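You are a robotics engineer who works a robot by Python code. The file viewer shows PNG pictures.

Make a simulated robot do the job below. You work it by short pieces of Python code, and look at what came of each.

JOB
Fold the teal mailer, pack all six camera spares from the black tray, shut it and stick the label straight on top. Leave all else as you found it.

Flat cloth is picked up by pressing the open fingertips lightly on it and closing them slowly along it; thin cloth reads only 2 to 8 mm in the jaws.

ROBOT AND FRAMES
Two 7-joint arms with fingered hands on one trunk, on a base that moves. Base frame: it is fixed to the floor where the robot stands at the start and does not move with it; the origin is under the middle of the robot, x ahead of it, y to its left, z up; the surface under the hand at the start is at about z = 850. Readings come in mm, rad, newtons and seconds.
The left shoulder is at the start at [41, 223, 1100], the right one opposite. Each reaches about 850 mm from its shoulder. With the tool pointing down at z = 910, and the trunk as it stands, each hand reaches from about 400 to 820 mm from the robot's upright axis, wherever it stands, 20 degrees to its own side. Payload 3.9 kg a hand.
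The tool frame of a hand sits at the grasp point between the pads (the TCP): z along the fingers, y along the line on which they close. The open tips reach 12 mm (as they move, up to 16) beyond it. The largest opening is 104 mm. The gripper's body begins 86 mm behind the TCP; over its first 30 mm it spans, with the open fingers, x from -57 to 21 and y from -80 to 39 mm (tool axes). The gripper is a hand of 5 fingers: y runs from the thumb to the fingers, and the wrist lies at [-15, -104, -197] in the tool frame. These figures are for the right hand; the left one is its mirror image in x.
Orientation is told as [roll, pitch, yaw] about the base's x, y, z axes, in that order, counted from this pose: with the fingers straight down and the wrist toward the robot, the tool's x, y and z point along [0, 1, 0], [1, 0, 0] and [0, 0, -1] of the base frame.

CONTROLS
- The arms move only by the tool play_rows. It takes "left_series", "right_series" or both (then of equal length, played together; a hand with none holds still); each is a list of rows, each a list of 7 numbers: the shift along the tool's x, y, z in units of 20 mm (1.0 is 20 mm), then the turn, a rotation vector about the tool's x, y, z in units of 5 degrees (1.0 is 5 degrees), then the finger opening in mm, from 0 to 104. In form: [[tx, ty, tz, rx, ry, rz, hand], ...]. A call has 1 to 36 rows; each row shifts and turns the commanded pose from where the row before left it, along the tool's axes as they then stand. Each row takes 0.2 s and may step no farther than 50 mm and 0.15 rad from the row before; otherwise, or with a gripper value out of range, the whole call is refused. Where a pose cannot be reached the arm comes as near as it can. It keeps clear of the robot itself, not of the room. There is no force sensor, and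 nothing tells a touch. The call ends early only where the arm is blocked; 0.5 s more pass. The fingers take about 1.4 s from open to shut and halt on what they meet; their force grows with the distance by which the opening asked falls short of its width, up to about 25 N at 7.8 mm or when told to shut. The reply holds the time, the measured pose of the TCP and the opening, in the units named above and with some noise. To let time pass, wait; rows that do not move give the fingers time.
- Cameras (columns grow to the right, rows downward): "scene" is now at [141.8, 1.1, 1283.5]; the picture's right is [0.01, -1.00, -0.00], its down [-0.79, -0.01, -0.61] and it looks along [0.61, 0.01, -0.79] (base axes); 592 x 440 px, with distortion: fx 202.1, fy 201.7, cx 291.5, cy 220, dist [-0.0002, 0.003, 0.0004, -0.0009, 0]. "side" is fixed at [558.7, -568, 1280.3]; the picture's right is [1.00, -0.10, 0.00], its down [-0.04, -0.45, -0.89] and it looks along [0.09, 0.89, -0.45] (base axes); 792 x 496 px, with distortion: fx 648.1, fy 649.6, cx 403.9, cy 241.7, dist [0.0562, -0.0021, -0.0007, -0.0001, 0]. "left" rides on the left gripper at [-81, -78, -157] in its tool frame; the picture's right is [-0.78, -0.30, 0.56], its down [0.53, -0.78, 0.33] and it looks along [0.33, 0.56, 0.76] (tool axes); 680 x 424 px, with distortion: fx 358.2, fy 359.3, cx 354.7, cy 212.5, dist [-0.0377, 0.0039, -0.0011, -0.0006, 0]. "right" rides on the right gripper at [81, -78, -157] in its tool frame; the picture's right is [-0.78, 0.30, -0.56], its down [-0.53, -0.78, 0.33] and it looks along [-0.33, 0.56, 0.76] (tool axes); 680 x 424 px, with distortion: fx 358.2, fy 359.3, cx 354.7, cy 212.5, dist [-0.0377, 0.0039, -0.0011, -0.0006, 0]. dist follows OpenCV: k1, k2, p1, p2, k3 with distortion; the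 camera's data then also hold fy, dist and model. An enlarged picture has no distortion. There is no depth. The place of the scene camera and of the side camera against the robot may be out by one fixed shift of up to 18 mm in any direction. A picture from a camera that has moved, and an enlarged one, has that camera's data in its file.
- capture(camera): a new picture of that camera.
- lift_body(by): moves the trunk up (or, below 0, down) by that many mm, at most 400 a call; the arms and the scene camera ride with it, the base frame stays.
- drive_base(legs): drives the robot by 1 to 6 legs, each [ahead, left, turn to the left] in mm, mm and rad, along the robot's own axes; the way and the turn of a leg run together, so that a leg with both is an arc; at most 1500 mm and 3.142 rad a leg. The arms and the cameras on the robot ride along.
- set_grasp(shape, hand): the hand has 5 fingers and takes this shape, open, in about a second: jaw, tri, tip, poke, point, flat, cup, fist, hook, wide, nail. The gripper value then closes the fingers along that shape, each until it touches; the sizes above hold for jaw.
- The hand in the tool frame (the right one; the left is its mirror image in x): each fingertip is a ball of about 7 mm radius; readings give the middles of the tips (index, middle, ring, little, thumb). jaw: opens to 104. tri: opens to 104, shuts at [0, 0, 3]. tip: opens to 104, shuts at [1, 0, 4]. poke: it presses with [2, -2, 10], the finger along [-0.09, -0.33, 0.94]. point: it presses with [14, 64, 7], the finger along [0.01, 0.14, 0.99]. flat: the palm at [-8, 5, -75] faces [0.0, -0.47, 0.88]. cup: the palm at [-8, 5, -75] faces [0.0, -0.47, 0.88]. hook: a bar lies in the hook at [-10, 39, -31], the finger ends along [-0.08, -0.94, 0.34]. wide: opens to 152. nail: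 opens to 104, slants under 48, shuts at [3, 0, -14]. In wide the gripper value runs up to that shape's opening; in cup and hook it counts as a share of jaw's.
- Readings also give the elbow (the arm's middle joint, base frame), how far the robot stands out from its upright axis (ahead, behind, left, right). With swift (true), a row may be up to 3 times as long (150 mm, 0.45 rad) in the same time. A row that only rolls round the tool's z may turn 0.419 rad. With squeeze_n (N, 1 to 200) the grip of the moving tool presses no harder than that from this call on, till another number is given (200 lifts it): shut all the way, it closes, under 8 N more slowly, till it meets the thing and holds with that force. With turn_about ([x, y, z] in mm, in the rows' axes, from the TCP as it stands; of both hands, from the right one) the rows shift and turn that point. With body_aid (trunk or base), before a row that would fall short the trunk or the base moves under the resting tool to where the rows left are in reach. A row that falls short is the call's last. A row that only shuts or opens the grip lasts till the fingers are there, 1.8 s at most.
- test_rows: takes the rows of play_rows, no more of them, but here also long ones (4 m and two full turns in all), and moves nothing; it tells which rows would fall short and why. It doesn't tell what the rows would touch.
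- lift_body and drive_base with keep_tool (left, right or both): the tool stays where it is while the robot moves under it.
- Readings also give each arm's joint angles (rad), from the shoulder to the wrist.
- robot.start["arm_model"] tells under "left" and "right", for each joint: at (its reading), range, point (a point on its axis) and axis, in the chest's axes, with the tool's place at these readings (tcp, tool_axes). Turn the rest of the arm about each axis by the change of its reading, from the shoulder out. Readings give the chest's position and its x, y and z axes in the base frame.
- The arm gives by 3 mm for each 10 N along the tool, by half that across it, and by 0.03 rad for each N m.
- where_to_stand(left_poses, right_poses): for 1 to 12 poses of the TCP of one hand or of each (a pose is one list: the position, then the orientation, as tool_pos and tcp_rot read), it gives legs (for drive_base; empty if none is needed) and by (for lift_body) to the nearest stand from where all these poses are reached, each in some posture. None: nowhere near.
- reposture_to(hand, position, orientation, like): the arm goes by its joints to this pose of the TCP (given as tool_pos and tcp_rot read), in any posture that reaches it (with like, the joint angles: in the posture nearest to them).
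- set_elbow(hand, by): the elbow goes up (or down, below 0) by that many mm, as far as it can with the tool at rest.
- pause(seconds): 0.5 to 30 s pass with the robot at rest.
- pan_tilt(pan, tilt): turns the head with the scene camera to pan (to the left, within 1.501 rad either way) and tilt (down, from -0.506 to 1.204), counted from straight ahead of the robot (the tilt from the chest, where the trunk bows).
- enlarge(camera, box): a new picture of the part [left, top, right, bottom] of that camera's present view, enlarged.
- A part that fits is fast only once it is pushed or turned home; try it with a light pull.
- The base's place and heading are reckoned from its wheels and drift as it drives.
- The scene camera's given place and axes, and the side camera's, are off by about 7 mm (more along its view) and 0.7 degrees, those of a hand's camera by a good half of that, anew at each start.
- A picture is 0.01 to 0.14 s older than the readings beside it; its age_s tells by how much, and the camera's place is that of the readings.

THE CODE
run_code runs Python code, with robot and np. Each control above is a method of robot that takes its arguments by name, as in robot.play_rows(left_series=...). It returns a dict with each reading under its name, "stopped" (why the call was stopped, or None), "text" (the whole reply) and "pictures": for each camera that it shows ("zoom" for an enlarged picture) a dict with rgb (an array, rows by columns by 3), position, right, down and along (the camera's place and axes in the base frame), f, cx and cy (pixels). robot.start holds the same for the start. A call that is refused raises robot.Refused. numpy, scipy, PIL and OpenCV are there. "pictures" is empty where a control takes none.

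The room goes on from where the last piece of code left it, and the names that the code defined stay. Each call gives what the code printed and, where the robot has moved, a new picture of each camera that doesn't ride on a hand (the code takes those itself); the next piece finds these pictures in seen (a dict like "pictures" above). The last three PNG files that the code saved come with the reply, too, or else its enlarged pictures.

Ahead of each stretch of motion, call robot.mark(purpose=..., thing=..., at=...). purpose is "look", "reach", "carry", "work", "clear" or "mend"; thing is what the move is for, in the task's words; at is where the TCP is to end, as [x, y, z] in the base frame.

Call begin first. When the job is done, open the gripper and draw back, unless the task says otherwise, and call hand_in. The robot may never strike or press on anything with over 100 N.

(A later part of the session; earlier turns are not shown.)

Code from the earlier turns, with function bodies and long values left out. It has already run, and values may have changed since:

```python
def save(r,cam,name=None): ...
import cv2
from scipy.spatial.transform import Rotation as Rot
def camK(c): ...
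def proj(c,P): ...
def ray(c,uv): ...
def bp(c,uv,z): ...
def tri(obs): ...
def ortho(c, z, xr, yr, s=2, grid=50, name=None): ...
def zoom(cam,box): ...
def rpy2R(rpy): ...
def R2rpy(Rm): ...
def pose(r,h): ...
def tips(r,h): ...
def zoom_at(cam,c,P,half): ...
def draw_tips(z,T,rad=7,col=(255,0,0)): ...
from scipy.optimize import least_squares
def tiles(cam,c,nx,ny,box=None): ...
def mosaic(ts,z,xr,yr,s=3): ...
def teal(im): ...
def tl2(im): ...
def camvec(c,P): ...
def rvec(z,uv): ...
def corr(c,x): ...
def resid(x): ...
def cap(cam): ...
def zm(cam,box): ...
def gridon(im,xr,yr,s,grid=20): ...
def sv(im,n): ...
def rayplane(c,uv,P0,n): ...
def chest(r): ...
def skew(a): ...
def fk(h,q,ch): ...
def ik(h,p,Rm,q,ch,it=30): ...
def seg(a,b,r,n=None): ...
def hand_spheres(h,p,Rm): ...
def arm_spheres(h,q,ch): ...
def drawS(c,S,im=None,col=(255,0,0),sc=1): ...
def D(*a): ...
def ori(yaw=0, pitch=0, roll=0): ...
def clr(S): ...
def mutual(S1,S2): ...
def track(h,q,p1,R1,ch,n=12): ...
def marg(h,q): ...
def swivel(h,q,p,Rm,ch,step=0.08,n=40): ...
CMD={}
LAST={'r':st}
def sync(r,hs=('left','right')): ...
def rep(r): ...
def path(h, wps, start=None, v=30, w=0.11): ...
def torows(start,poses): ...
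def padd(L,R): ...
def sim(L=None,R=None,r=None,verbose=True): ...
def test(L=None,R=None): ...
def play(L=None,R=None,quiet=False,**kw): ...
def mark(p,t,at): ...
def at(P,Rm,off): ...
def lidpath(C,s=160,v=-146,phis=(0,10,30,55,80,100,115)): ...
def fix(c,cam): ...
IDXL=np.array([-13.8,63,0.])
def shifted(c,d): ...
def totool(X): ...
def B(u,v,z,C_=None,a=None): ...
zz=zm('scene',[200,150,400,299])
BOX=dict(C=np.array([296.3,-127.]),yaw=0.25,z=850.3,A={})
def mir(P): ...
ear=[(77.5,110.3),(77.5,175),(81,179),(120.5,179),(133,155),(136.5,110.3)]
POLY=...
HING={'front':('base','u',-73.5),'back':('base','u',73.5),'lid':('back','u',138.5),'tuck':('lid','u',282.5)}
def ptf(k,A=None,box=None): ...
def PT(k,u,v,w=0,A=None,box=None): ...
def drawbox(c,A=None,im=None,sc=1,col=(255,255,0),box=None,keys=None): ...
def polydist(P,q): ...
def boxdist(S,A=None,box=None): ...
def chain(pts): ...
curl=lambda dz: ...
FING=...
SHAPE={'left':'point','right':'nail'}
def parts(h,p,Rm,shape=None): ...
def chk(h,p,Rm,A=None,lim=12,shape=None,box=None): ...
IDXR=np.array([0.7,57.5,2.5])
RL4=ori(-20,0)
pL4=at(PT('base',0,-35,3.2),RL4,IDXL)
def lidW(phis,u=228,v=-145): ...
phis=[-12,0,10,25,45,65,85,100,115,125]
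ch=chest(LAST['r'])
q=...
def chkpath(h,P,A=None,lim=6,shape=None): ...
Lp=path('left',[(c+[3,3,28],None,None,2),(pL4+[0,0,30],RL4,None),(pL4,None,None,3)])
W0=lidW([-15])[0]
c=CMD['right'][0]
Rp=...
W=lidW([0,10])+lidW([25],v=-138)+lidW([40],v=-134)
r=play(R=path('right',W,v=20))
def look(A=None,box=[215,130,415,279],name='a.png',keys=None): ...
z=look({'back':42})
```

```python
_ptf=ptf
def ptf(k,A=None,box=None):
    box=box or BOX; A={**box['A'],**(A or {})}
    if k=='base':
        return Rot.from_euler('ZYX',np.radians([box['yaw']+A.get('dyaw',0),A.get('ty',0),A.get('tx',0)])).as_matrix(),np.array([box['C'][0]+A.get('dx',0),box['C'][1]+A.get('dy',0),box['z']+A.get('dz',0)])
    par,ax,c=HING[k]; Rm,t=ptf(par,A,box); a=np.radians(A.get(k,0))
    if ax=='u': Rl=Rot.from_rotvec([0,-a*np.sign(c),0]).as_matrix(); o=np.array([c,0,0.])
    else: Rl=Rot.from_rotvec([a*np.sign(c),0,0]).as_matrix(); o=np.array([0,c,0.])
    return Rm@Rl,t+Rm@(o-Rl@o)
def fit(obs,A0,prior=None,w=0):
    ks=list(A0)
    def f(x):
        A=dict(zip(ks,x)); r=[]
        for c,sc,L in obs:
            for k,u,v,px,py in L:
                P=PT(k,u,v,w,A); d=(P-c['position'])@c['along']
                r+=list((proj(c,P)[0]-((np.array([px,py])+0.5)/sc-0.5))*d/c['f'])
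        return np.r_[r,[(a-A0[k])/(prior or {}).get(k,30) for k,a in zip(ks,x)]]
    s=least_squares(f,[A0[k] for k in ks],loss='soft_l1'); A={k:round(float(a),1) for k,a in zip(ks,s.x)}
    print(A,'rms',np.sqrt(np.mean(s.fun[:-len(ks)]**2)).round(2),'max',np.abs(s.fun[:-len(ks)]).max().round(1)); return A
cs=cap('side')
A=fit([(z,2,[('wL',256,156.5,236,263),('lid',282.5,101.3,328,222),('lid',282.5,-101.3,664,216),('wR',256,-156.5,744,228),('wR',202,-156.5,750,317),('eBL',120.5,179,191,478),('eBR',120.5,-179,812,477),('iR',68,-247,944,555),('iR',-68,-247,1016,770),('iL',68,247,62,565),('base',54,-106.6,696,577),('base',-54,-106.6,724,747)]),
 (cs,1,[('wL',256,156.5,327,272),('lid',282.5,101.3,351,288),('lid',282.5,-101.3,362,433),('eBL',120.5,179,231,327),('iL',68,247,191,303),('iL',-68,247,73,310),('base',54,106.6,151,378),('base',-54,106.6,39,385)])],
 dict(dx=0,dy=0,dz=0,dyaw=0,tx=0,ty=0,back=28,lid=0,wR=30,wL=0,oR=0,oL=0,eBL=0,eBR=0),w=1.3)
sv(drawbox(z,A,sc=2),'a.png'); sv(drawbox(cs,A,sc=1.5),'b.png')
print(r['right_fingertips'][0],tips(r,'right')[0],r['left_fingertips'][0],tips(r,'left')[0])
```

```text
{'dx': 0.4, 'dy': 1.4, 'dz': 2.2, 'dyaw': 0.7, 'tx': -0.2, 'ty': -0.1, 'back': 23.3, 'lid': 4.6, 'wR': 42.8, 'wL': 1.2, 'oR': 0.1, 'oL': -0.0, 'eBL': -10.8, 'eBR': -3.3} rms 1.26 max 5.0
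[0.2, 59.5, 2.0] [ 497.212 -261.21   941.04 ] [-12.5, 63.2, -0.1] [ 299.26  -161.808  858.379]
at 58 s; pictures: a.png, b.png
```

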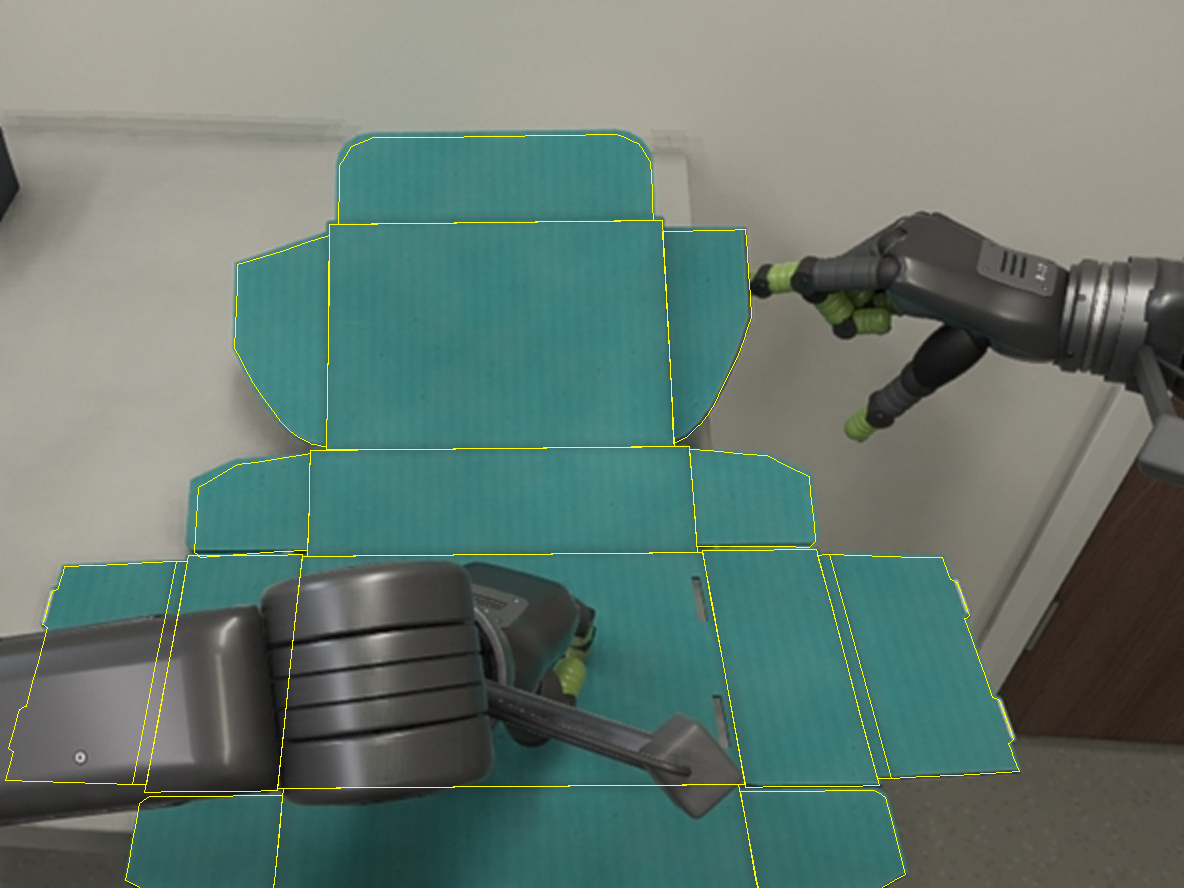

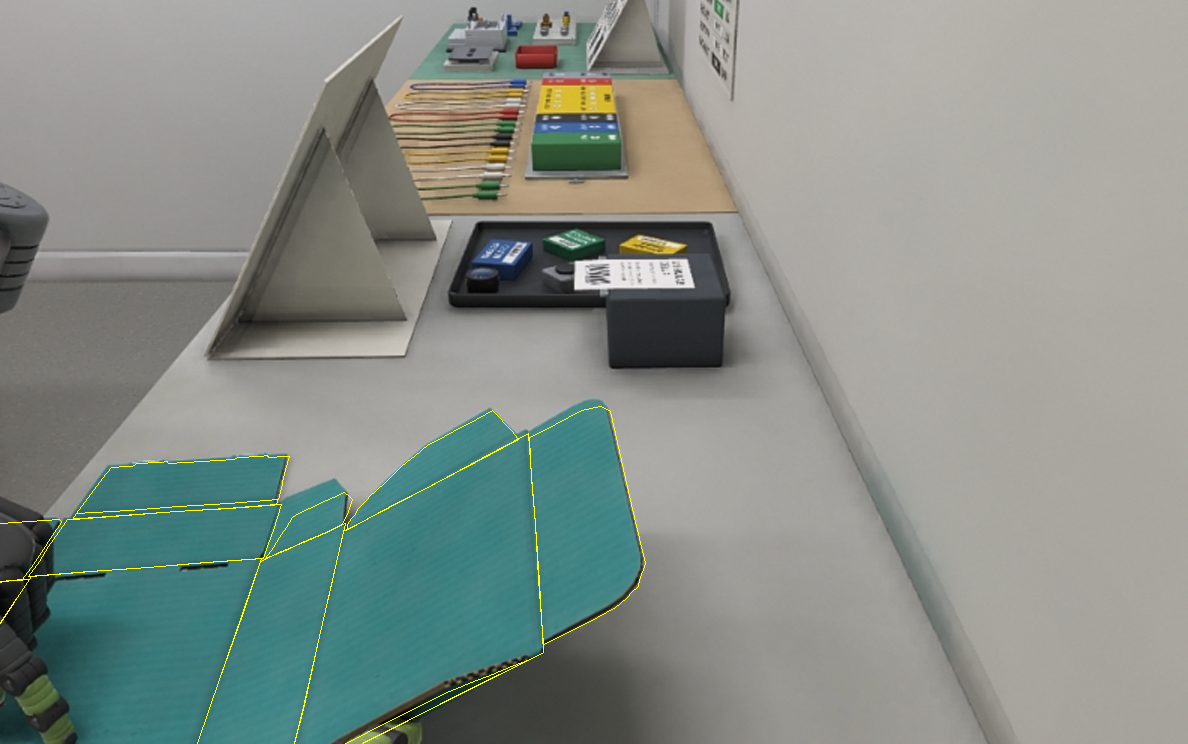

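```python
BOX['C']=np.array([296.7,-125.8]); BOX['yaw']=0.9
def lidW2(S):
    W=[]
    for ph,u,v,yw,pt in S:
        P=PT('lid',u,v,-9,{'back':ph,'lid':2}); Rm=ori(yw,pt); W.append((at(P,Rm,IDXR),Rm,104))
    return W
S=[(30,215,-100,64,-45),(38,200,-88,68,-48),(55,190,-86,74,-48),(75,185,-86,86,-48),(95,185,-86,96,-45),(112,185,-86,100,-42),(122,185,-86,100,-42)]
ch=chest(LAST['r']); q=np.array(LAST['r']['right_joint angles'])
for s,(p,Rm,g) in zip(S,lidW2(S)):
    q,e,_=track('right',q,p,Rm,ch); A={'back':s[0],'lid':2,'wR':30}
    print(s[0],q.round(2),round(e),chk('right',p,Rm,A),'| L',chk('left',pL4,RL4,A)[2:],mutual(arm_spheres('right',q,ch),arm_spheres('left',np.array(LAST['r']['left_joint angles']),ch)))
```

```text
30 [ 0.9   0.28 -0.13  0.64  1.73 -1.25 -1.6 ] 0 ['index[17/18]-lid -2', 'index[6/18]-wR -9', 'curl[4/53]-wR 6'] | L [] 143
38 [ 0.86  0.27 -0.12  0.68  1.77 -1.32 -1.61] 0 ['index[16/18]-lid -6', 'index[6/18]-wR -11', 'curl[3/53]-wR 3', 'body[11/41]-wR 9'] | L [] 144
55 [ 0.84  0.3  -0.13  0.8   1.78 -1.41 -1.54] 0 ['index[14/18]-lid -6', 'index[9/18]-wR -8', 'thumb[12/20]-eBR 6', 'curl[2/53]-wR 9', 'body[11/41]-wR 7'] | L [] 156
75 [ 0.93  0.31 -0.18  0.67  1.81 -1.63 -1.59] 0 ['index[14/18]-lid -3', 'index[14/18]-wR -3', 'thumb[14/20]-eBR 6'] | L [] 150
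95 [ 0.96  0.32 -0.23  0.69  1.81 -1.78 -1.58] 0 ['index[18/18]-lid 1', 'index[16/18]-wR 2', 'thumb[20/20]-eBR -1'] | L [] 152
112 [ 0.88  0.35 -0.24  0.87  1.81 -1.82 -1.51] 0 ['index[18/18]-lid 1', 'index[16/18]-wR 4', 'thumb[17/20]-eBR -7'] | L [] 159
122 [ 0.8   0.37 -0.22  0.98  1.83 -1.8  -1.47] 0 ['index[18/18]-lid 1', 'index[16/18]-wR 5', 'thumb[15/20]-eBR 3', 'thumb[20/20]-oR 11'] | L [] 149
at 58 s; pictures: none, as the robot has not moved
```

```python
S=[(29,215,-104,64,-45),(38,205,-92,68,-48),(55,200,-88,74,-45),(75,200,-88,86,-35),(95,200,-88,97,-22),(112,200,-88,102,-18)]
q=np.array(LAST['r']['right_joint angles'])
for s,(p,Rm,g) in zip(S,lidW2(S)):
    q,e,_=track('right',q,p,Rm,ch); A={'back':s[0],'lid':2,'wR':35}
    print(s[0],q.round(2),round(e),chk('right',p,Rm,A))
Rp=path('right',lidW2(S),v=18)
test(R=Rp)
```

```text
29 [ 0.91  0.28 -0.13  0.6   1.73 -1.26 -1.62] 0 ['index[18/18]-lid 1', 'index[6/18]-wR -2']
38 [ 0.89  0.27 -0.12  0.65  1.77 -1.33 -1.62] 0 ['index[16/18]-lid -5', 'index[16/18]-wR -5', 'curl[3/53]-wR 10']
55 [ 0.87  0.32 -0.16  0.82  1.75 -1.41 -1.48] 0 ['index[16/18]-lid -5', 'index[14/18]-wR -6', 'body[11/41]-wR 7']
75 [ 0.97  0.37 -0.27  0.86  1.7  -1.6  -1.39] 0 ['index[14/18]-lid -3', 'index[14/18]-wR -3']
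95 [ 1.04  0.4  -0.39  0.98  1.63 -1.77 -1.32] 0 ['index[18/18]-lid 1', 'index[16/18]-wR 2']
112 [ 0.99  0.44 -0.41  1.14  1.64 -1.82 -1.28] 0 ['index[18/18]-lid 1', 'index[16/18]-wR 6']
every row is in reach
right fingertips at the last pose, as now bent (base frame): [[331.0, -212.0, 972.0], [355.0, -284.0, 999.0], [372.0, -286.0, 1005.0], [384.0, -287.0, 1011.0], [354.0, -323.0, 935.0]]
at 58 s; pictures: scene, side
```

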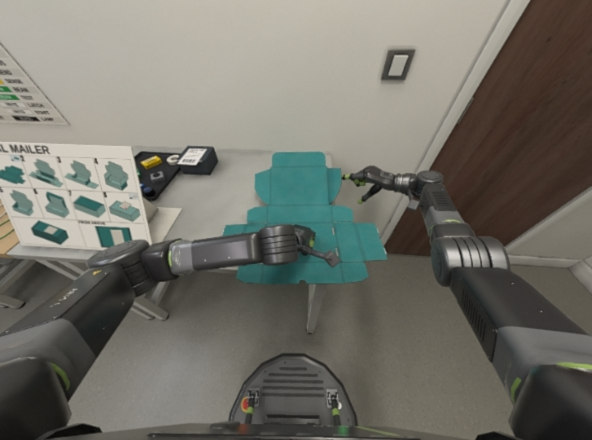

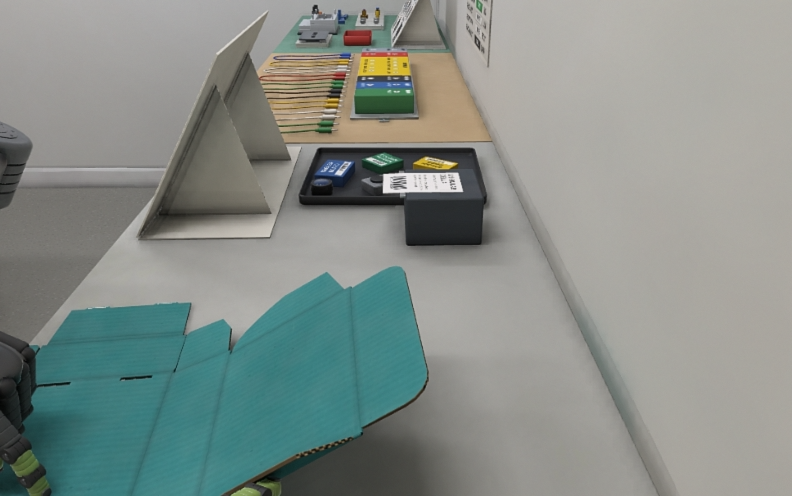

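```python
W=lidW2(S[:5]); mark('work','back wall of the teal mailer',W[-1][0])
r=play(L=path('left',[(CMD['left'][0]+[0,0,-1.2],None,None,2)]),R=path('right',W,v=18))
print(r['right_fingertips'][0],tips(r,'right')[0],r['left_fingertips'][0],tips(r,'left')[0])
A={'back':90,'lid':8,'wR':35}
z=look(A,[215,110,415,300]); cs=cap('side'); sv(drawbox(cs,A,sc=1.5),'b.png')
```

```text
t 61.0 stopped None
  left [ 243.4 -129.2  857. ] err [ 1.4 -1.7  4.7] [-0.9 -1.3  0.3] g 0.0 q [1.04, 0.37, -1.38, 2.0, 0.45, -1.48, 1.16] clr (161, 543, 66)
  right [ 373.9 -267.3  957.9] err [-0.8 -0.8 -0.1] [-0.2 -0.1  0.1] g 103.8 q [1.05, 0.42, -0.42, 0.98, 1.66, -1.76, -1.32] clr (570, 338, 999)
[0.9, 58.5, 1.8] [ 366.196 -212.84   977.926] [-13.5, 62.2, 0.1] [ 297.383 -162.88   858.612]
at 61 s; pictures: scene, side, a.png, b.png
```

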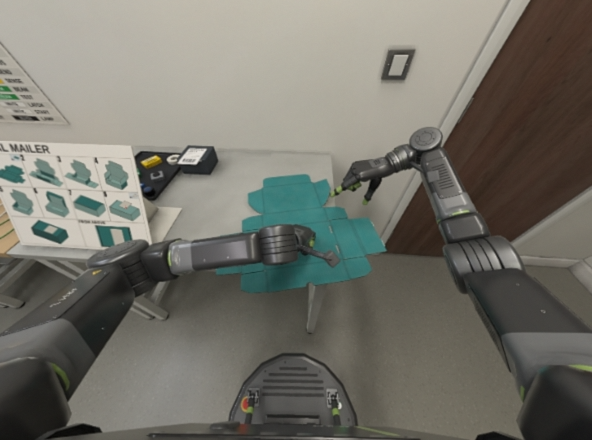

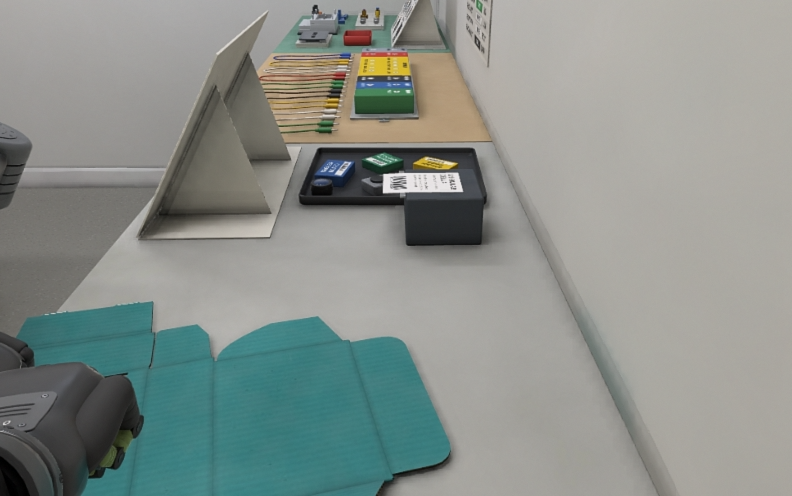

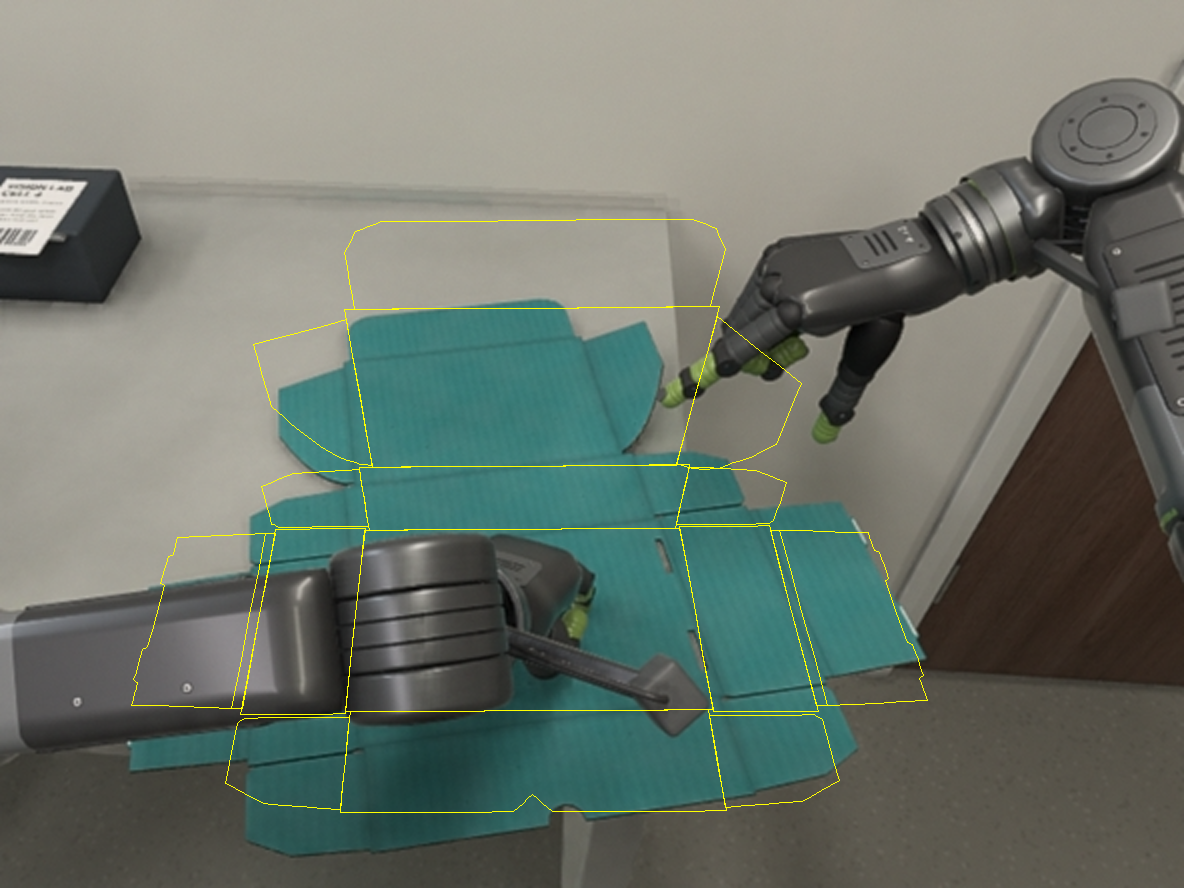

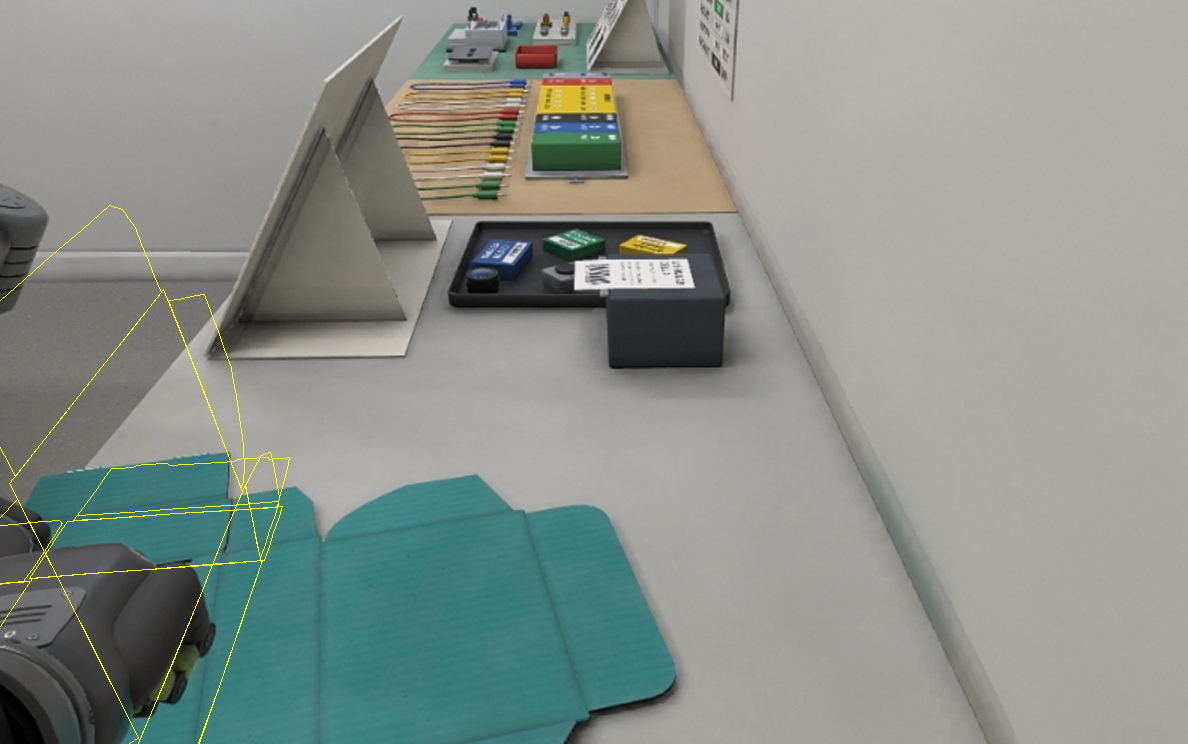

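```python
A=fit([(z,2,[('wL',256,156.5,279,390),('wL',202,156.5,279,438),('lid',282.5,101.3,344,363),('lid',282.5,-101.3,583,338),('wR',256,-156.5,645,321),('wR',202,-156.5,662,365),('iR',68,-247,839,503),('iR',-68,-247,924,658),('iL',-68,247,130,771),('eFL',-120.5,179,246,841),('eFR',-120.5,-179,857,748),('base',54,-106.6,659,540),('eBL',120.5,179,250,518)]),
 (cs,1.5,[('wL',256,156.5,478,475),('lid',282.5,101.3,524,511),('lid',282.5,-101.3,588,718),('iL',68,247,229,453),('iL',-68,247,40,477),('eBL',120.5,179,297,487)])],
 dict(dx=0,dy=0,dyaw=7,back=3,lid=0,wR=30,wL=0,oR=0,dz=0),w=1.3)
sv(drawbox(z,A,sc=2),'a.png')
z2=zm('side',[120,380,460,496]); sv(z2['rgb'],'b.png')
z3=cap('right'); sv(drawbox(z3,A,sc=1.5),'c.png')
```

```text
{'dx': -9.8, 'dy': 1.0, 'dyaw': 8.6, 'back': 0.9, 'lid': -0.5, 'wR': 33.9, 'wL': 0.1, 'oR': -0.4, 'dz': 1.9} rms 0.75 max 2.4
at 61 s; pictures: a.png, b.png, c.png
```

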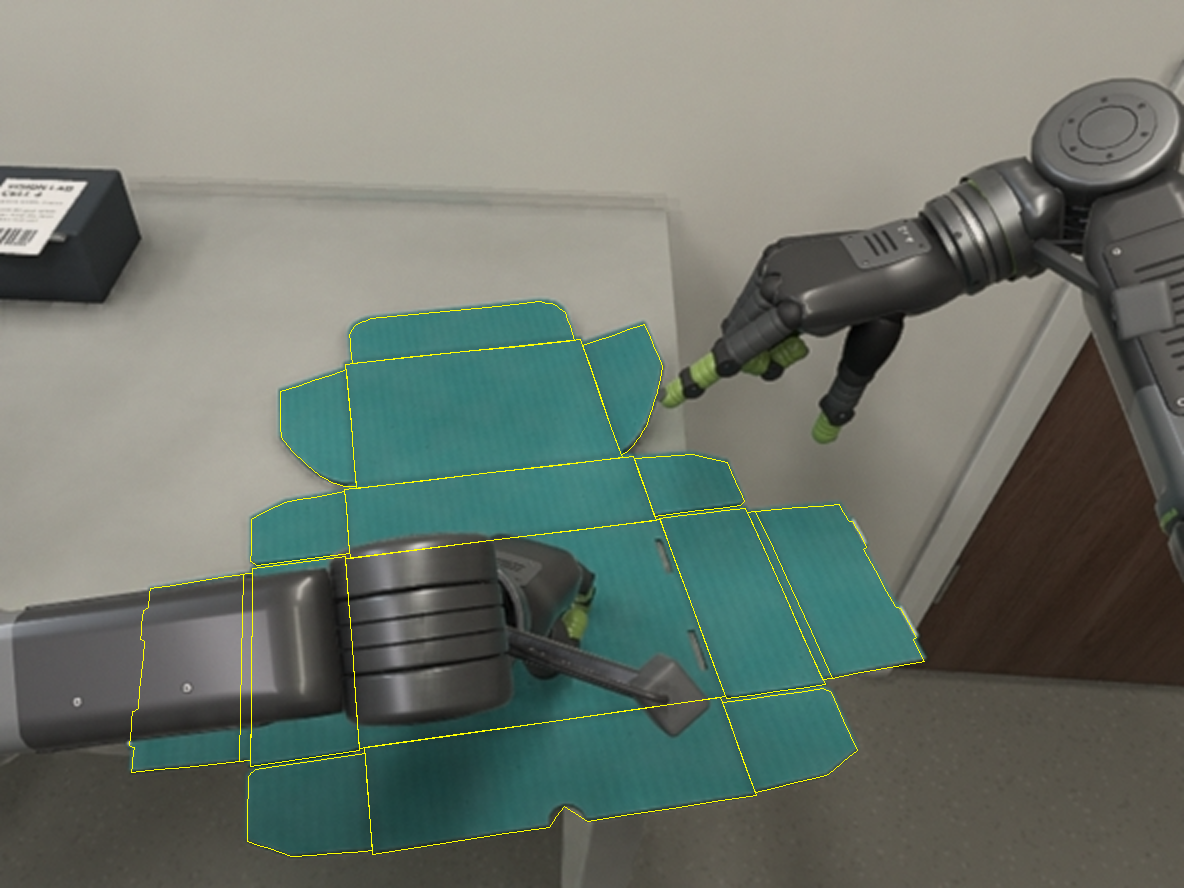

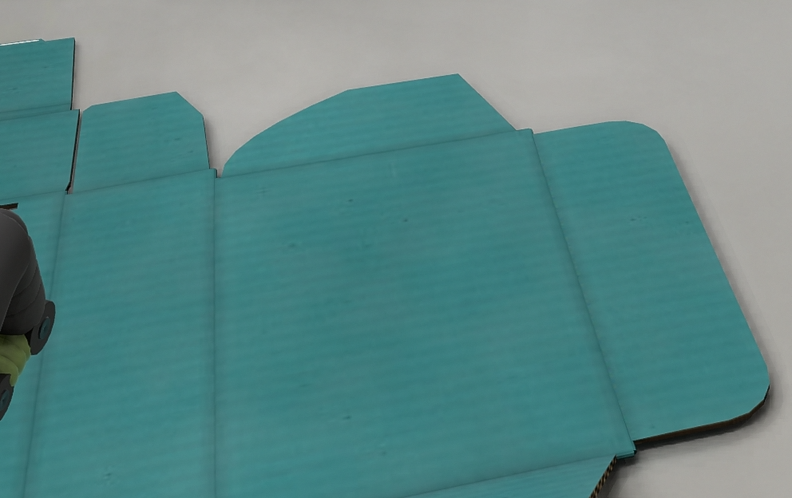

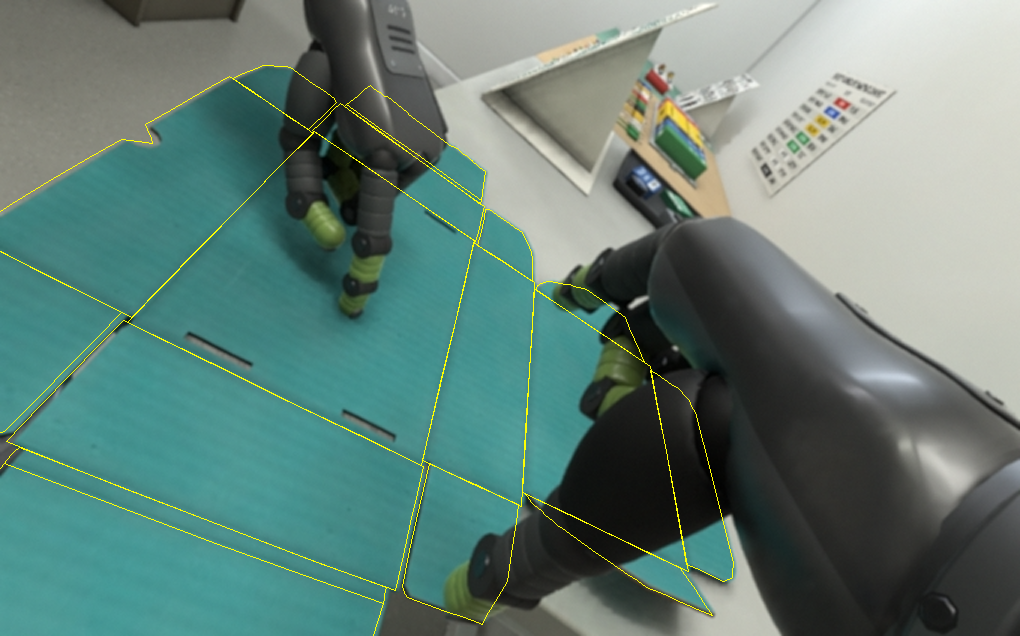

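```python
BOX['C']=np.array([286.9,-124.8]); BOX['yaw']=9.5; BOX['z']=850.8; BOX['A']={'wR':34}
def tipshape(g):
    t=np.clip(g/104,0,1); L=lambda a,b:tuple(np.array(a,float)*(1-t)+np.array(b,float)*t)
    return dict(index=chain([(6,22,-80,10),L((3,30,-36,9),(3,40,-38,9)),L((2,18,-13,8),(1,49,-15,8)),L((1,7.5,4,7),(0.8,57.5,2.5,7))]),
      thumb=chain([(0,-48,-95,18),L((0,-38,-46,12),(0,-55,-50,12)),L((0,-22,-18,9.5),(0,-57,-22,9.5)),L((0,-8.5,3,8),(0,-59.4,2.4,8))]),curl=np.vstack(curl(0)))
for g in range(0,105): FING[g]=tipshape(g)
def pinchR(n,z0,roll):
    n=n/np.linalg.norm(n); z=Rot.from_rotvec(n*np.radians(roll)).apply(z0); z-=n*(z@n); z/=np.linalg.norm(z)
    return np.c_[np.cross(n,z),n,z]
def wingpose(A,u,v,roll,sg=1):
    Rm,t=ptf('wR',A); P=PT('wR',u,v,0,A); Rt=pinchR(Rm[:,2],Rm[:,1],-roll)   # roll>0: fingers toward +u
    if sg<0: Rt=Rt@np.diag([-1,-1,1])
    return P-Rt@np.array([0.5,0,3.5]),Rt
r=LAST['r']; ch=chest(r); qR=np.array(r['right_joint angles']); SL=arm_spheres('left',np.array(r['left_joint angles']),ch)
for sg in (1,-1):
  for w,u,v in ((45,205,-138),(65,205,-138),(85,205,-138)):
    for roll in (15,30,45,60):
        A={'wR':w}; p,Rt=wingpose(A,u,v,roll,sg)
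        q,e,_=track('right',qR,p,Rt,ch,10)
        print(sg,w,roll,'ypr',np.degrees(R2rpy(Rt)).round(0),round(e),q.round(2),[x for x in chk('right',p,Rt,A,6,30) if 'wR' not in x])
```

```text
1 45 15 ypr [-15. -45. 100.] 49 [ 1.2   0.16 -0.06  0.15  1.54 -1.52 -2.04] ['thumb-table 4']
1 45 30 ypr [-30. -45. 100.] 20 [ 1.18  0.15  0.08  0.11  1.52 -1.43 -2.25] ['thumb-table 4']
1 45 45 ypr [-45. -45. 100.] 0 [ 1.02  0.16 -0.08  0.33  1.84 -1.29 -2.37] ['thumb-table 4', 'body[26/41]-iR -15']
1 45 60 ypr [-60. -45. 100.] 0 [ 0.75  0.12  0.03  0.73  1.86 -1.1  -2.45] ['thumb-table 4', 'body[27/41]-oR 5', 'body[27/41]-sR 1', 'body[35/41]-iR -9']
1 65 15 ypr [-15. -25.  99.] 35 [ 1.27  0.18 -0.69  0.28  1.82 -1.39 -1.93] []
1 65 30 ypr [-30. -25. 100.] 0 [ 1.22  0.15 -0.35  0.27  1.6  -1.31 -2.13] []
1 65 45 ypr [-45. -25. 100.] 0 [ 0.89  0.22 -0.27  0.82  1.59 -1.11 -2.08] []
1 65 60 ypr [-60. -25. 100.] 0 [ 0.72  0.19 -0.17  1.01  1.62 -0.95 -2.28] ['body[26/41]-oR -2', 'body[26/41]-sR -8', 'body[26/41]-iR -15']
1 85 15 ypr [-15.  -5. 100.] 13 [ 1.38  0.05 -0.66  0.21  1.42 -1.35 -1.85] []
1 85 30 ypr [-30.  -5. 100.] 0 [ 1.13  0.19 -0.56  0.72  1.33 -1.22 -1.78] []
1 85 45 ypr [-45.  -5. 100.] 0 [ 0.92  0.26 -0.49  1.04  1.3  -1.04 -1.85] []
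1 85 60 ypr [-60.  -5. 100.] 0 [ 0.75  0.26 -0.4   1.19  1.31 -0.85 -2.06] []
-1 45 15 ypr [ 15.  45. -80.] 272 [ 1.58  0.45 -1.87  1.19  1.54 -0.95 -2.99] ['index-table 5']
-1 45 30 ypr [ 30.  45. -80.] 119 [ 1.82  0.33 -2.4   1.29  1.55 -0.52 -2.99] ['index-table 5']
-1 45 45 ypr [ 45.  45. -80.] 7 [ 1.86  0.22 -2.56  1.27  1.44 -0.41 -2.99] ['index-table 5', 'curl-table 6']
-1 45 60 ypr [ 60.  45. -80.] 0 [ 1.3   0.47 -1.6   1.36  0.57 -0.99 -2.92] ['index-table 5', 'curl[46/53]-back 2', 'curl[45/53]-eBR -2', 'curl-table -3', 'body[25/41]-eBR 2', 'body-table 5']
-1 65 15 ypr [ 15.  25. -81.] 0 [ 1.2  -0.07 -0.45  0.66  0.14 -1.59  1.85] []
-1 65 30 ypr [ 30.  25. -80.] 0 [ 0.94 -0.11 -0.26  1.04 -0.16 -1.55  1.92] []
-1 65 45 ypr [ 45.  25. -80.] 0 [ 0.75 -0.33  0.04  1.24 -0.56 -1.31  1.88] []
-1 65 60 ypr [ 60.  25. -80.] 0 [ 0.61 -0.34 -0.01  1.33 -0.68 -1.08  2.11] ['curl[46/53]-back 4', 'curl[46/53]-eBR 3', 'curl-table 5']
-1 85 15 ypr [ 15.   5. -80.] 0 [ 1.21 -0.27 -0.32  0.51 -0.41 -1.59  1.85] []
-1 85 30 ypr [ 30.   5. -80.] 0 [ 0.92 -0.36 -0.08  0.95 -0.79 -1.47  1.82] []
-1 85 45 ypr [ 45.   5. -80.] 0 [ 0.73 -0.36 -0.11  1.15 -0.89 -1.27  1.96] []
-1 85 60 ypr [ 60.   5. -80.] 0 [ 0.59 -0.37 -0.12  1.23 -1.04 -1.04  2.19] []
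at 61 s; pictures: none, as the robot has not moved
```

```python
THR=np.array([0.2,-59.4,2.3])
RL5=ori(9.5-90,0); pL5=at(PT('base',6,25,2.4),RL5,IDXL)
def frontW(S,v=-55):
    W=[]
    for ph,u,wn,pt in S:
        P=PT('front',u,v,wn,{'front':ph}); Rm=ori(18,pt); W.append((at(P,Rm,THR),Rm,104))
    return W
S=[(0,-150,-28,-55),(0,-130,-24,-55),(15,-128,-16,-55),(40,-126,-11,-48),(70,-126,-9.3,-38),(100,-126,-9.3,-28),(125,-126,-9.3,-20),(140,-126,-9.3,-15)]
W=frontW(S)
c=CMD['right'][0]
Rp=path('right',[([260,-270,950],ori(55,-30),None),(W[0][0]+[-15,-10,45],ori(22,-52),None),W[0],W[1]])
chkpath('right',Rp)
c=CMD['left'][0]; Lp=path('left',[(c+[0,3,22],None,None,2),(pL5+[0,0,22],RL5,None),(pL5,None,None,3)])
q=sim(L=Lp,R=Rp); test(L=Lp,R=Rp); qq=q['right']; SL=arm_spheres('left',q['left'],ch); print(q['left'].round(2))
for s,(p,Rm,g) in zip(S,W):
    qq,e,_=track('right',qq,p,Rm,ch); A={'front':s[0]}
    print(s[0],qq.round(2),round(e),chk('right',p,Rm,A),'| L',chk('left',pL5,RL5,A)[2:],mutual(arm_spheres('right',qq,ch),SL))
```

```text
right 15 ['thumb[15/20]-front 2']
sim rows 17 card,wall,table,jointmargin,err {'left': [138.0, 476.0, 62.0, 0.5, 0.0], 'right': [517.0, 357.0, 999.0, 0.01, 5.2]} mutual 151
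every row is in reach
left fingertips at the last pose, as now bent (base frame): [[289.0, -99.0, 852.0], [300.0, -27.0, 909.0], [315.0, -21.0, 915.0], [327.0, -19.0, 919.0], [279.0, -68.0, 879.0]]
right fingertips at the last pose, as now bent (base frame): [[231.0, -180.0, 923.0], [162.0, -213.0, 901.0], [160.0, -231.0, 903.0], [158.0, -244.0, 905.0], [168.0, -202.0, 827.0]]
[ 1.19  0.65 -1.36  1.63  1.56 -0.97 -0.56]
0 [-0.55  0.12 -0.25  2.27  0.54 -0.07 -0.58] 0 [] | L [] 194
0 [-0.49  0.08 -0.24  2.25  0.54 -0.13 -0.58] 0 ['thumb[15/20]-front 2'] | L [] 178
15 [-0.49  0.04 -0.22  2.32  0.51 -0.22 -0.58] 0 ['thumb[17/20]-front -1'] | L [] 180
40 [-0.4  -0.15 -0.16  2.42  0.37 -0.59 -0.55] 0 ['thumb[18/20]-front -1'] | L [] 166
70 [-0.19 -0.32 -0.14  2.43  0.16 -1.   -0.48] 0 ['thumb[20/20]-front -0'] | L [] 145
100 [ 0.05 -0.38 -0.12  2.32  0.   -1.28 -0.42] 0 ['thumb[20/20]-front -0'] | L [] 122
125 [ 0.2  -0.38 -0.1   2.18 -0.08 -1.41 -0.37] 0 ['thumb[20/20]-front -0'] | L [] 104
140 [ 0.27 -0.38 -0.08  2.09 -0.11 -1.47 -0.35] 0 ['thumb[20/20]-front -0'] | L [] 95
at 61 s; pictures: scene, side
```

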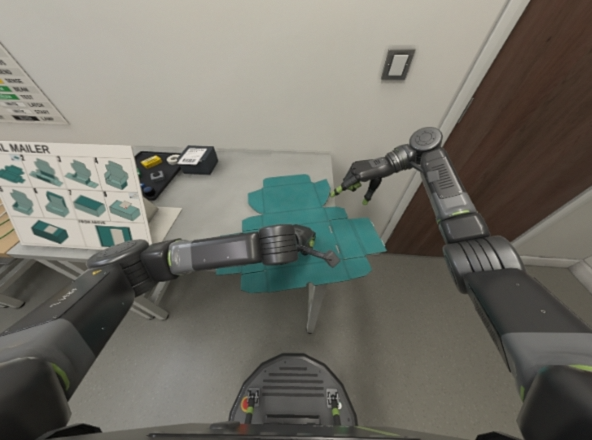

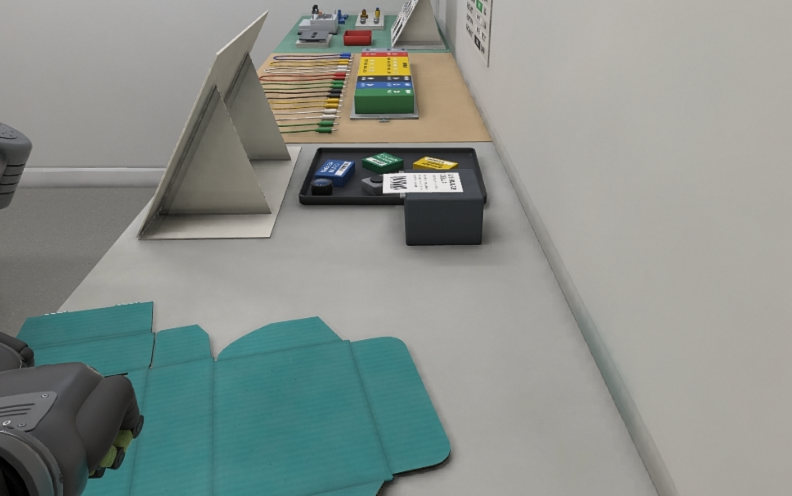

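```python
S=[(0,-150,-30,-50),(0,-130,-26,-50),(15,-128,-17,-50),(40,-126,-12,-42),(70,-126,-9.3,-32),(100,-126,-9.3,-22),(125,-126,-9.3,-15),(140,-126,-9.3,-10)]
W=frontW(S)
Rp=path('right',[([265,-270,945],ori(55,-30),None),(W[0][0]+[-8,-10,45],ori(24,-48),None),W[0],W[1]])
Rq=path('right',W[2:],start=Rp[-1],v=12)
chkpath('right',Rp); test(L=Lp,R=Rp+Rq)
mark('reach','front wall of the teal mailer',W[1][0])
r=play(L=Lp,R=Rp); print(r['left_fingertips'][0],tips(r,'left')[0],tips(r,'right')[4],r['right_elbow'])
z3=cap('right'); sv(drawbox(z3,None,sc=1.5),'c.png')
```

```text
right 15 ['thumb[15/20]-front 1']
every row is in reach
left fingertips at the last pose, as now bent (base frame): [[289.0, -99.0, 852.0], [300.0, -27.0, 909.0], [315.0, -21.0, 915.0], [327.0, -19.0, 919.0], [279.0, -68.0, 879.0]]
right fingertips at the last pose, as now bent (base frame): [[367.0, -150.0, 913.0], [304.0, -181.0, 950.0], [305.0, -197.0, 957.0], [307.0, -209.0, 963.0], [258.0, -186.0, 892.0]]
t 65.7 stopped None
  left [290.  -35.4 855.9] err [-1.9 -0.7  2.7] [-1.1 -0.4  0.1] g 0.0 q [1.18, 0.67, -1.35, 1.66, 1.56, -0.96, -0.56] clr (139, 479, 67)
  right [ 201.8 -190.5  870.9] err [-0.7 -1.1 -0.9] [ 0.  -0.2 -0.2] g 102.8 q [-0.48, 0.03, -0.21, 2.28, 0.41, -0.28, -0.48] clr (515, 632, 999)
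[-14.0, 63.3, -1.0] [ 286.76  -100.118  858.124] [ 165.977 -201.32   823.195] [-297.6, -327.0, 880.6]
at 66 s; pictures: scene, side, c.png
```

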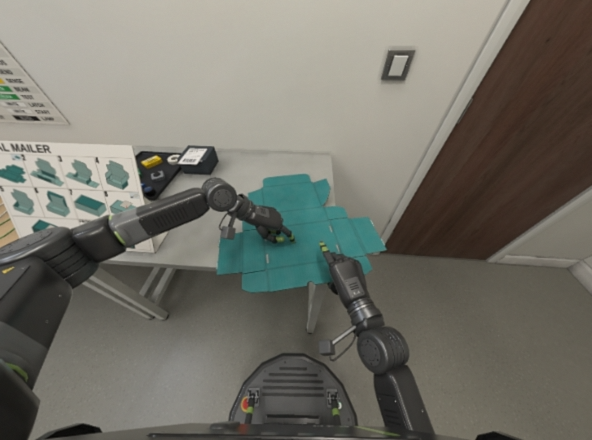

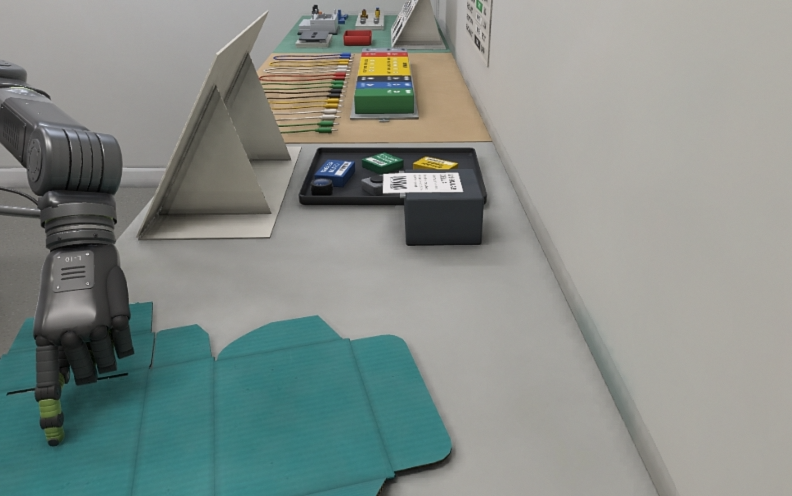

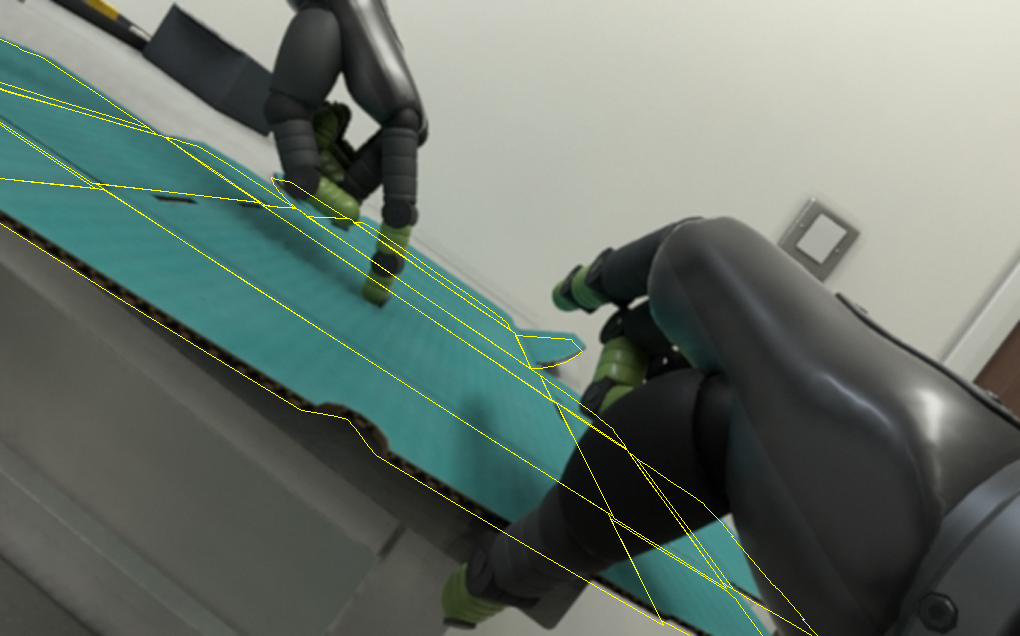

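```python
mark('work','front wall of the teal mailer',W[-1][0])
r=play(R=path('right',W[2:5],v=12)); print(r['left_fingertips'][0],tips(r,'left')[0],r['right_fingertips'][4],tips(r,'right')[4])
A={'front':70}; z=look(A,[205,160,405,309]); z3=cap('right'); sv(drawbox(z3,A,sc=1.5),'c.png')
```

```text
t 67.7 stopped None
  left [293.1 -36.  857.8] err [ 1.2 -1.3  4.6] [-1.5 -0.5  0.6] g 96.1 q [1.18, 0.67, -1.35, 1.66, 1.56, -0.95, -0.55] clr (138, 477, 69)
  right [ 244.3 -182.7  930.5] err [ 0.3 -2.1  0.1] [-0.2 -0.1  0.1] g 99.2 q [-0.06, -0.08, -0.25, 2.42, 0.04, -1.15, -0.14] clr (490, 571, 135)
[-13.9, 62.5, -0.4] [290.401 -99.937 859.894] [0.9, -55.5, 3.0] [ 200.842 -196.07   898.52 ]
at 68 s; pictures: scene, side, a.png, c.png
```

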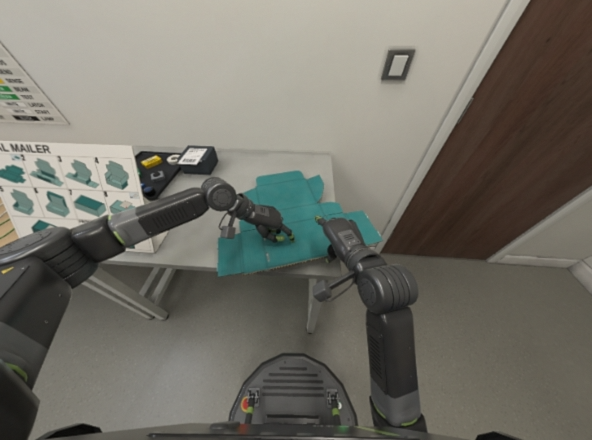

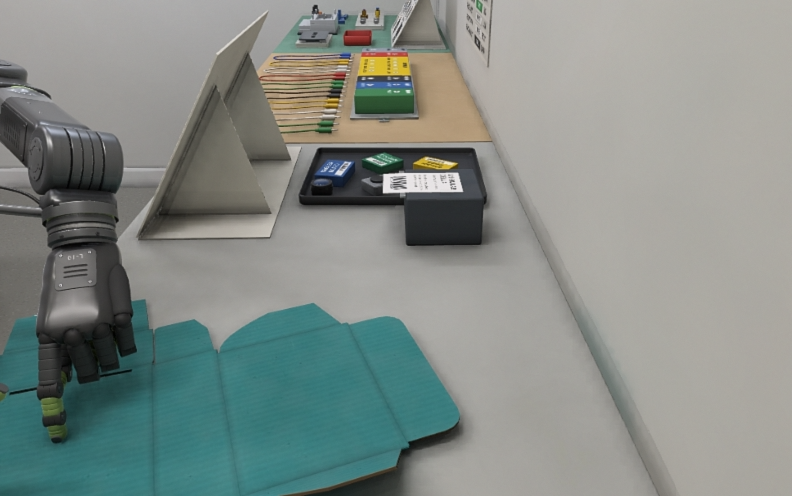

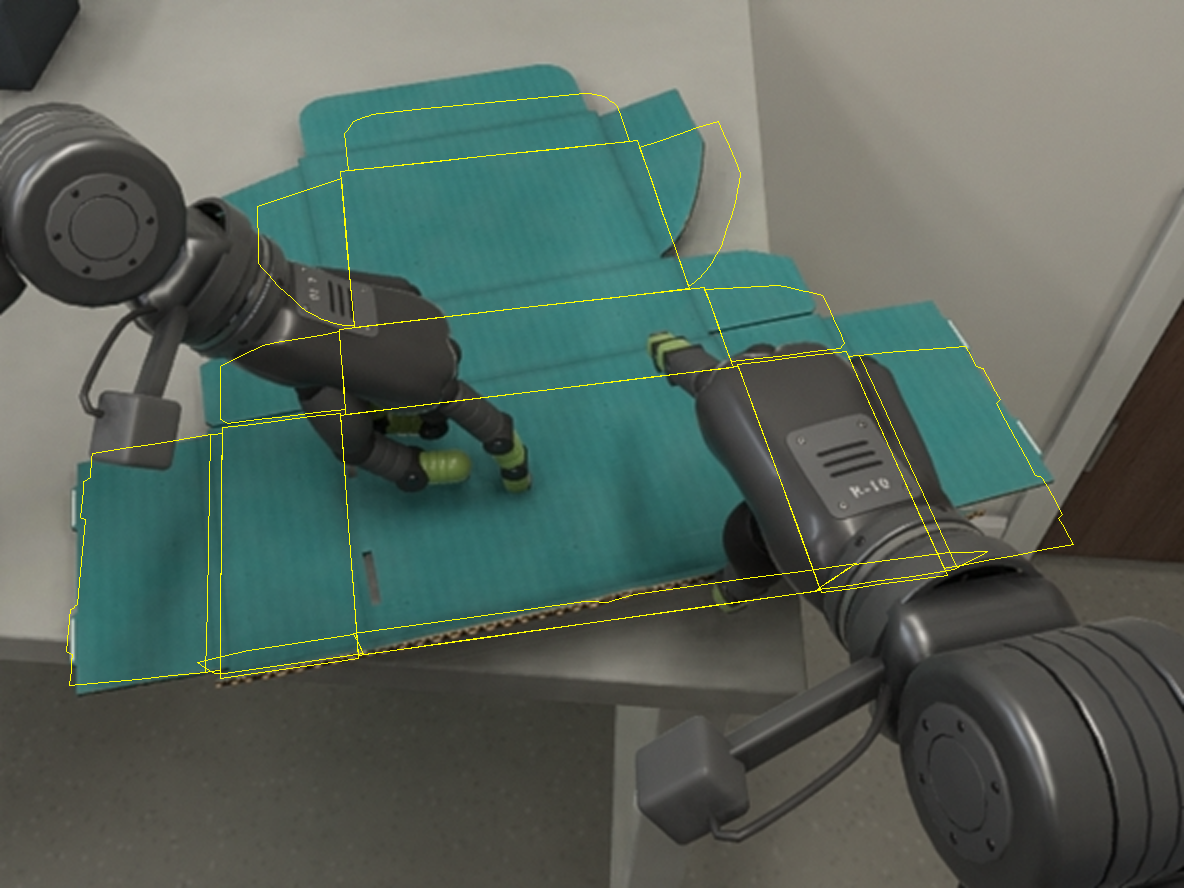

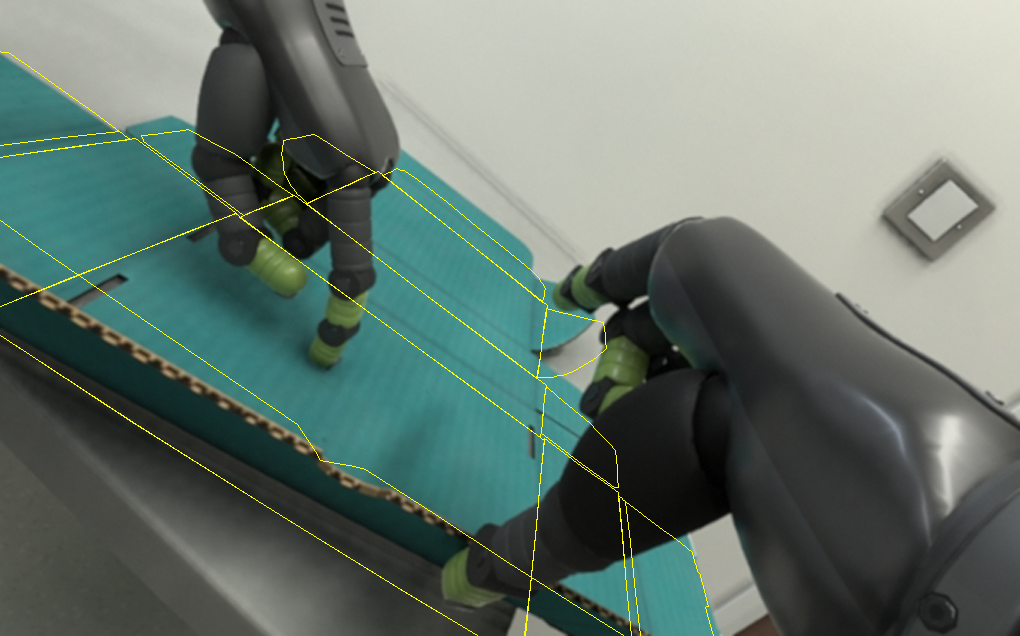

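```python
cs=cap('side')
A=fit([(z,2,[('lid',282.5,101.3,299,159),('lid',282.5,-101.3,598,111),('wR',256,-156.5,678,89),('wR',202,-156.5,703,141),('iR',68,-247,932,301),('iR',-68,-247,1053,481),('iL',68,247,78,463),('iL',-68,247,78,694),('eBL',120.5,179,201,367),('eBR',120.5,-179,797,258),('base',-24,106.6,366,551),('base',-54,106.6,376,604)]),
 (cs,1,[('wL',256,156.5,314,303),('lid',282.5,101.3,340,323),('lid',282.5,-101.3,409,443),('iL',68,247,146,299),('eBL',120.5,179,196,319)]),
 (z3,1.5,[('front',-138.5,11,322,455),('front',-138.5,-11,393,490),('base',54,-106.6,531,427),('base',24,-106.6,533,458)])],
 dict(dx=10,dy=0,dyaw=3,dz=0,tx=0,ty=0,back=0,lid=0,wR=34,oR=0,oL=0,front=55),w=1.3)
sv(drawbox(z,A,sc=2),'a.png'); sv(drawbox(z3,A,sc=1.5),'c.png'); z4=cap('left'); sv(drawbox(z4,A,sc=1.5),'b.png')
print(chk('right',*pose(r,'right'),A))
```

```text
{'dx': 12.9, 'dy': 2.2, 'dyaw': 5.0, 'dz': 1.5, 'tx': -0.1, 'ty': 1.2, 'back': 6.6, 'lid': -3.3, 'wR': 33.3, 'oR': 0.3, 'oL': 1.4, 'front': 54.9} rms 1.53 max 7.9
['thumb[19/20]-front 2']
at 68 s; pictures: a.png, c.png, b.png
```

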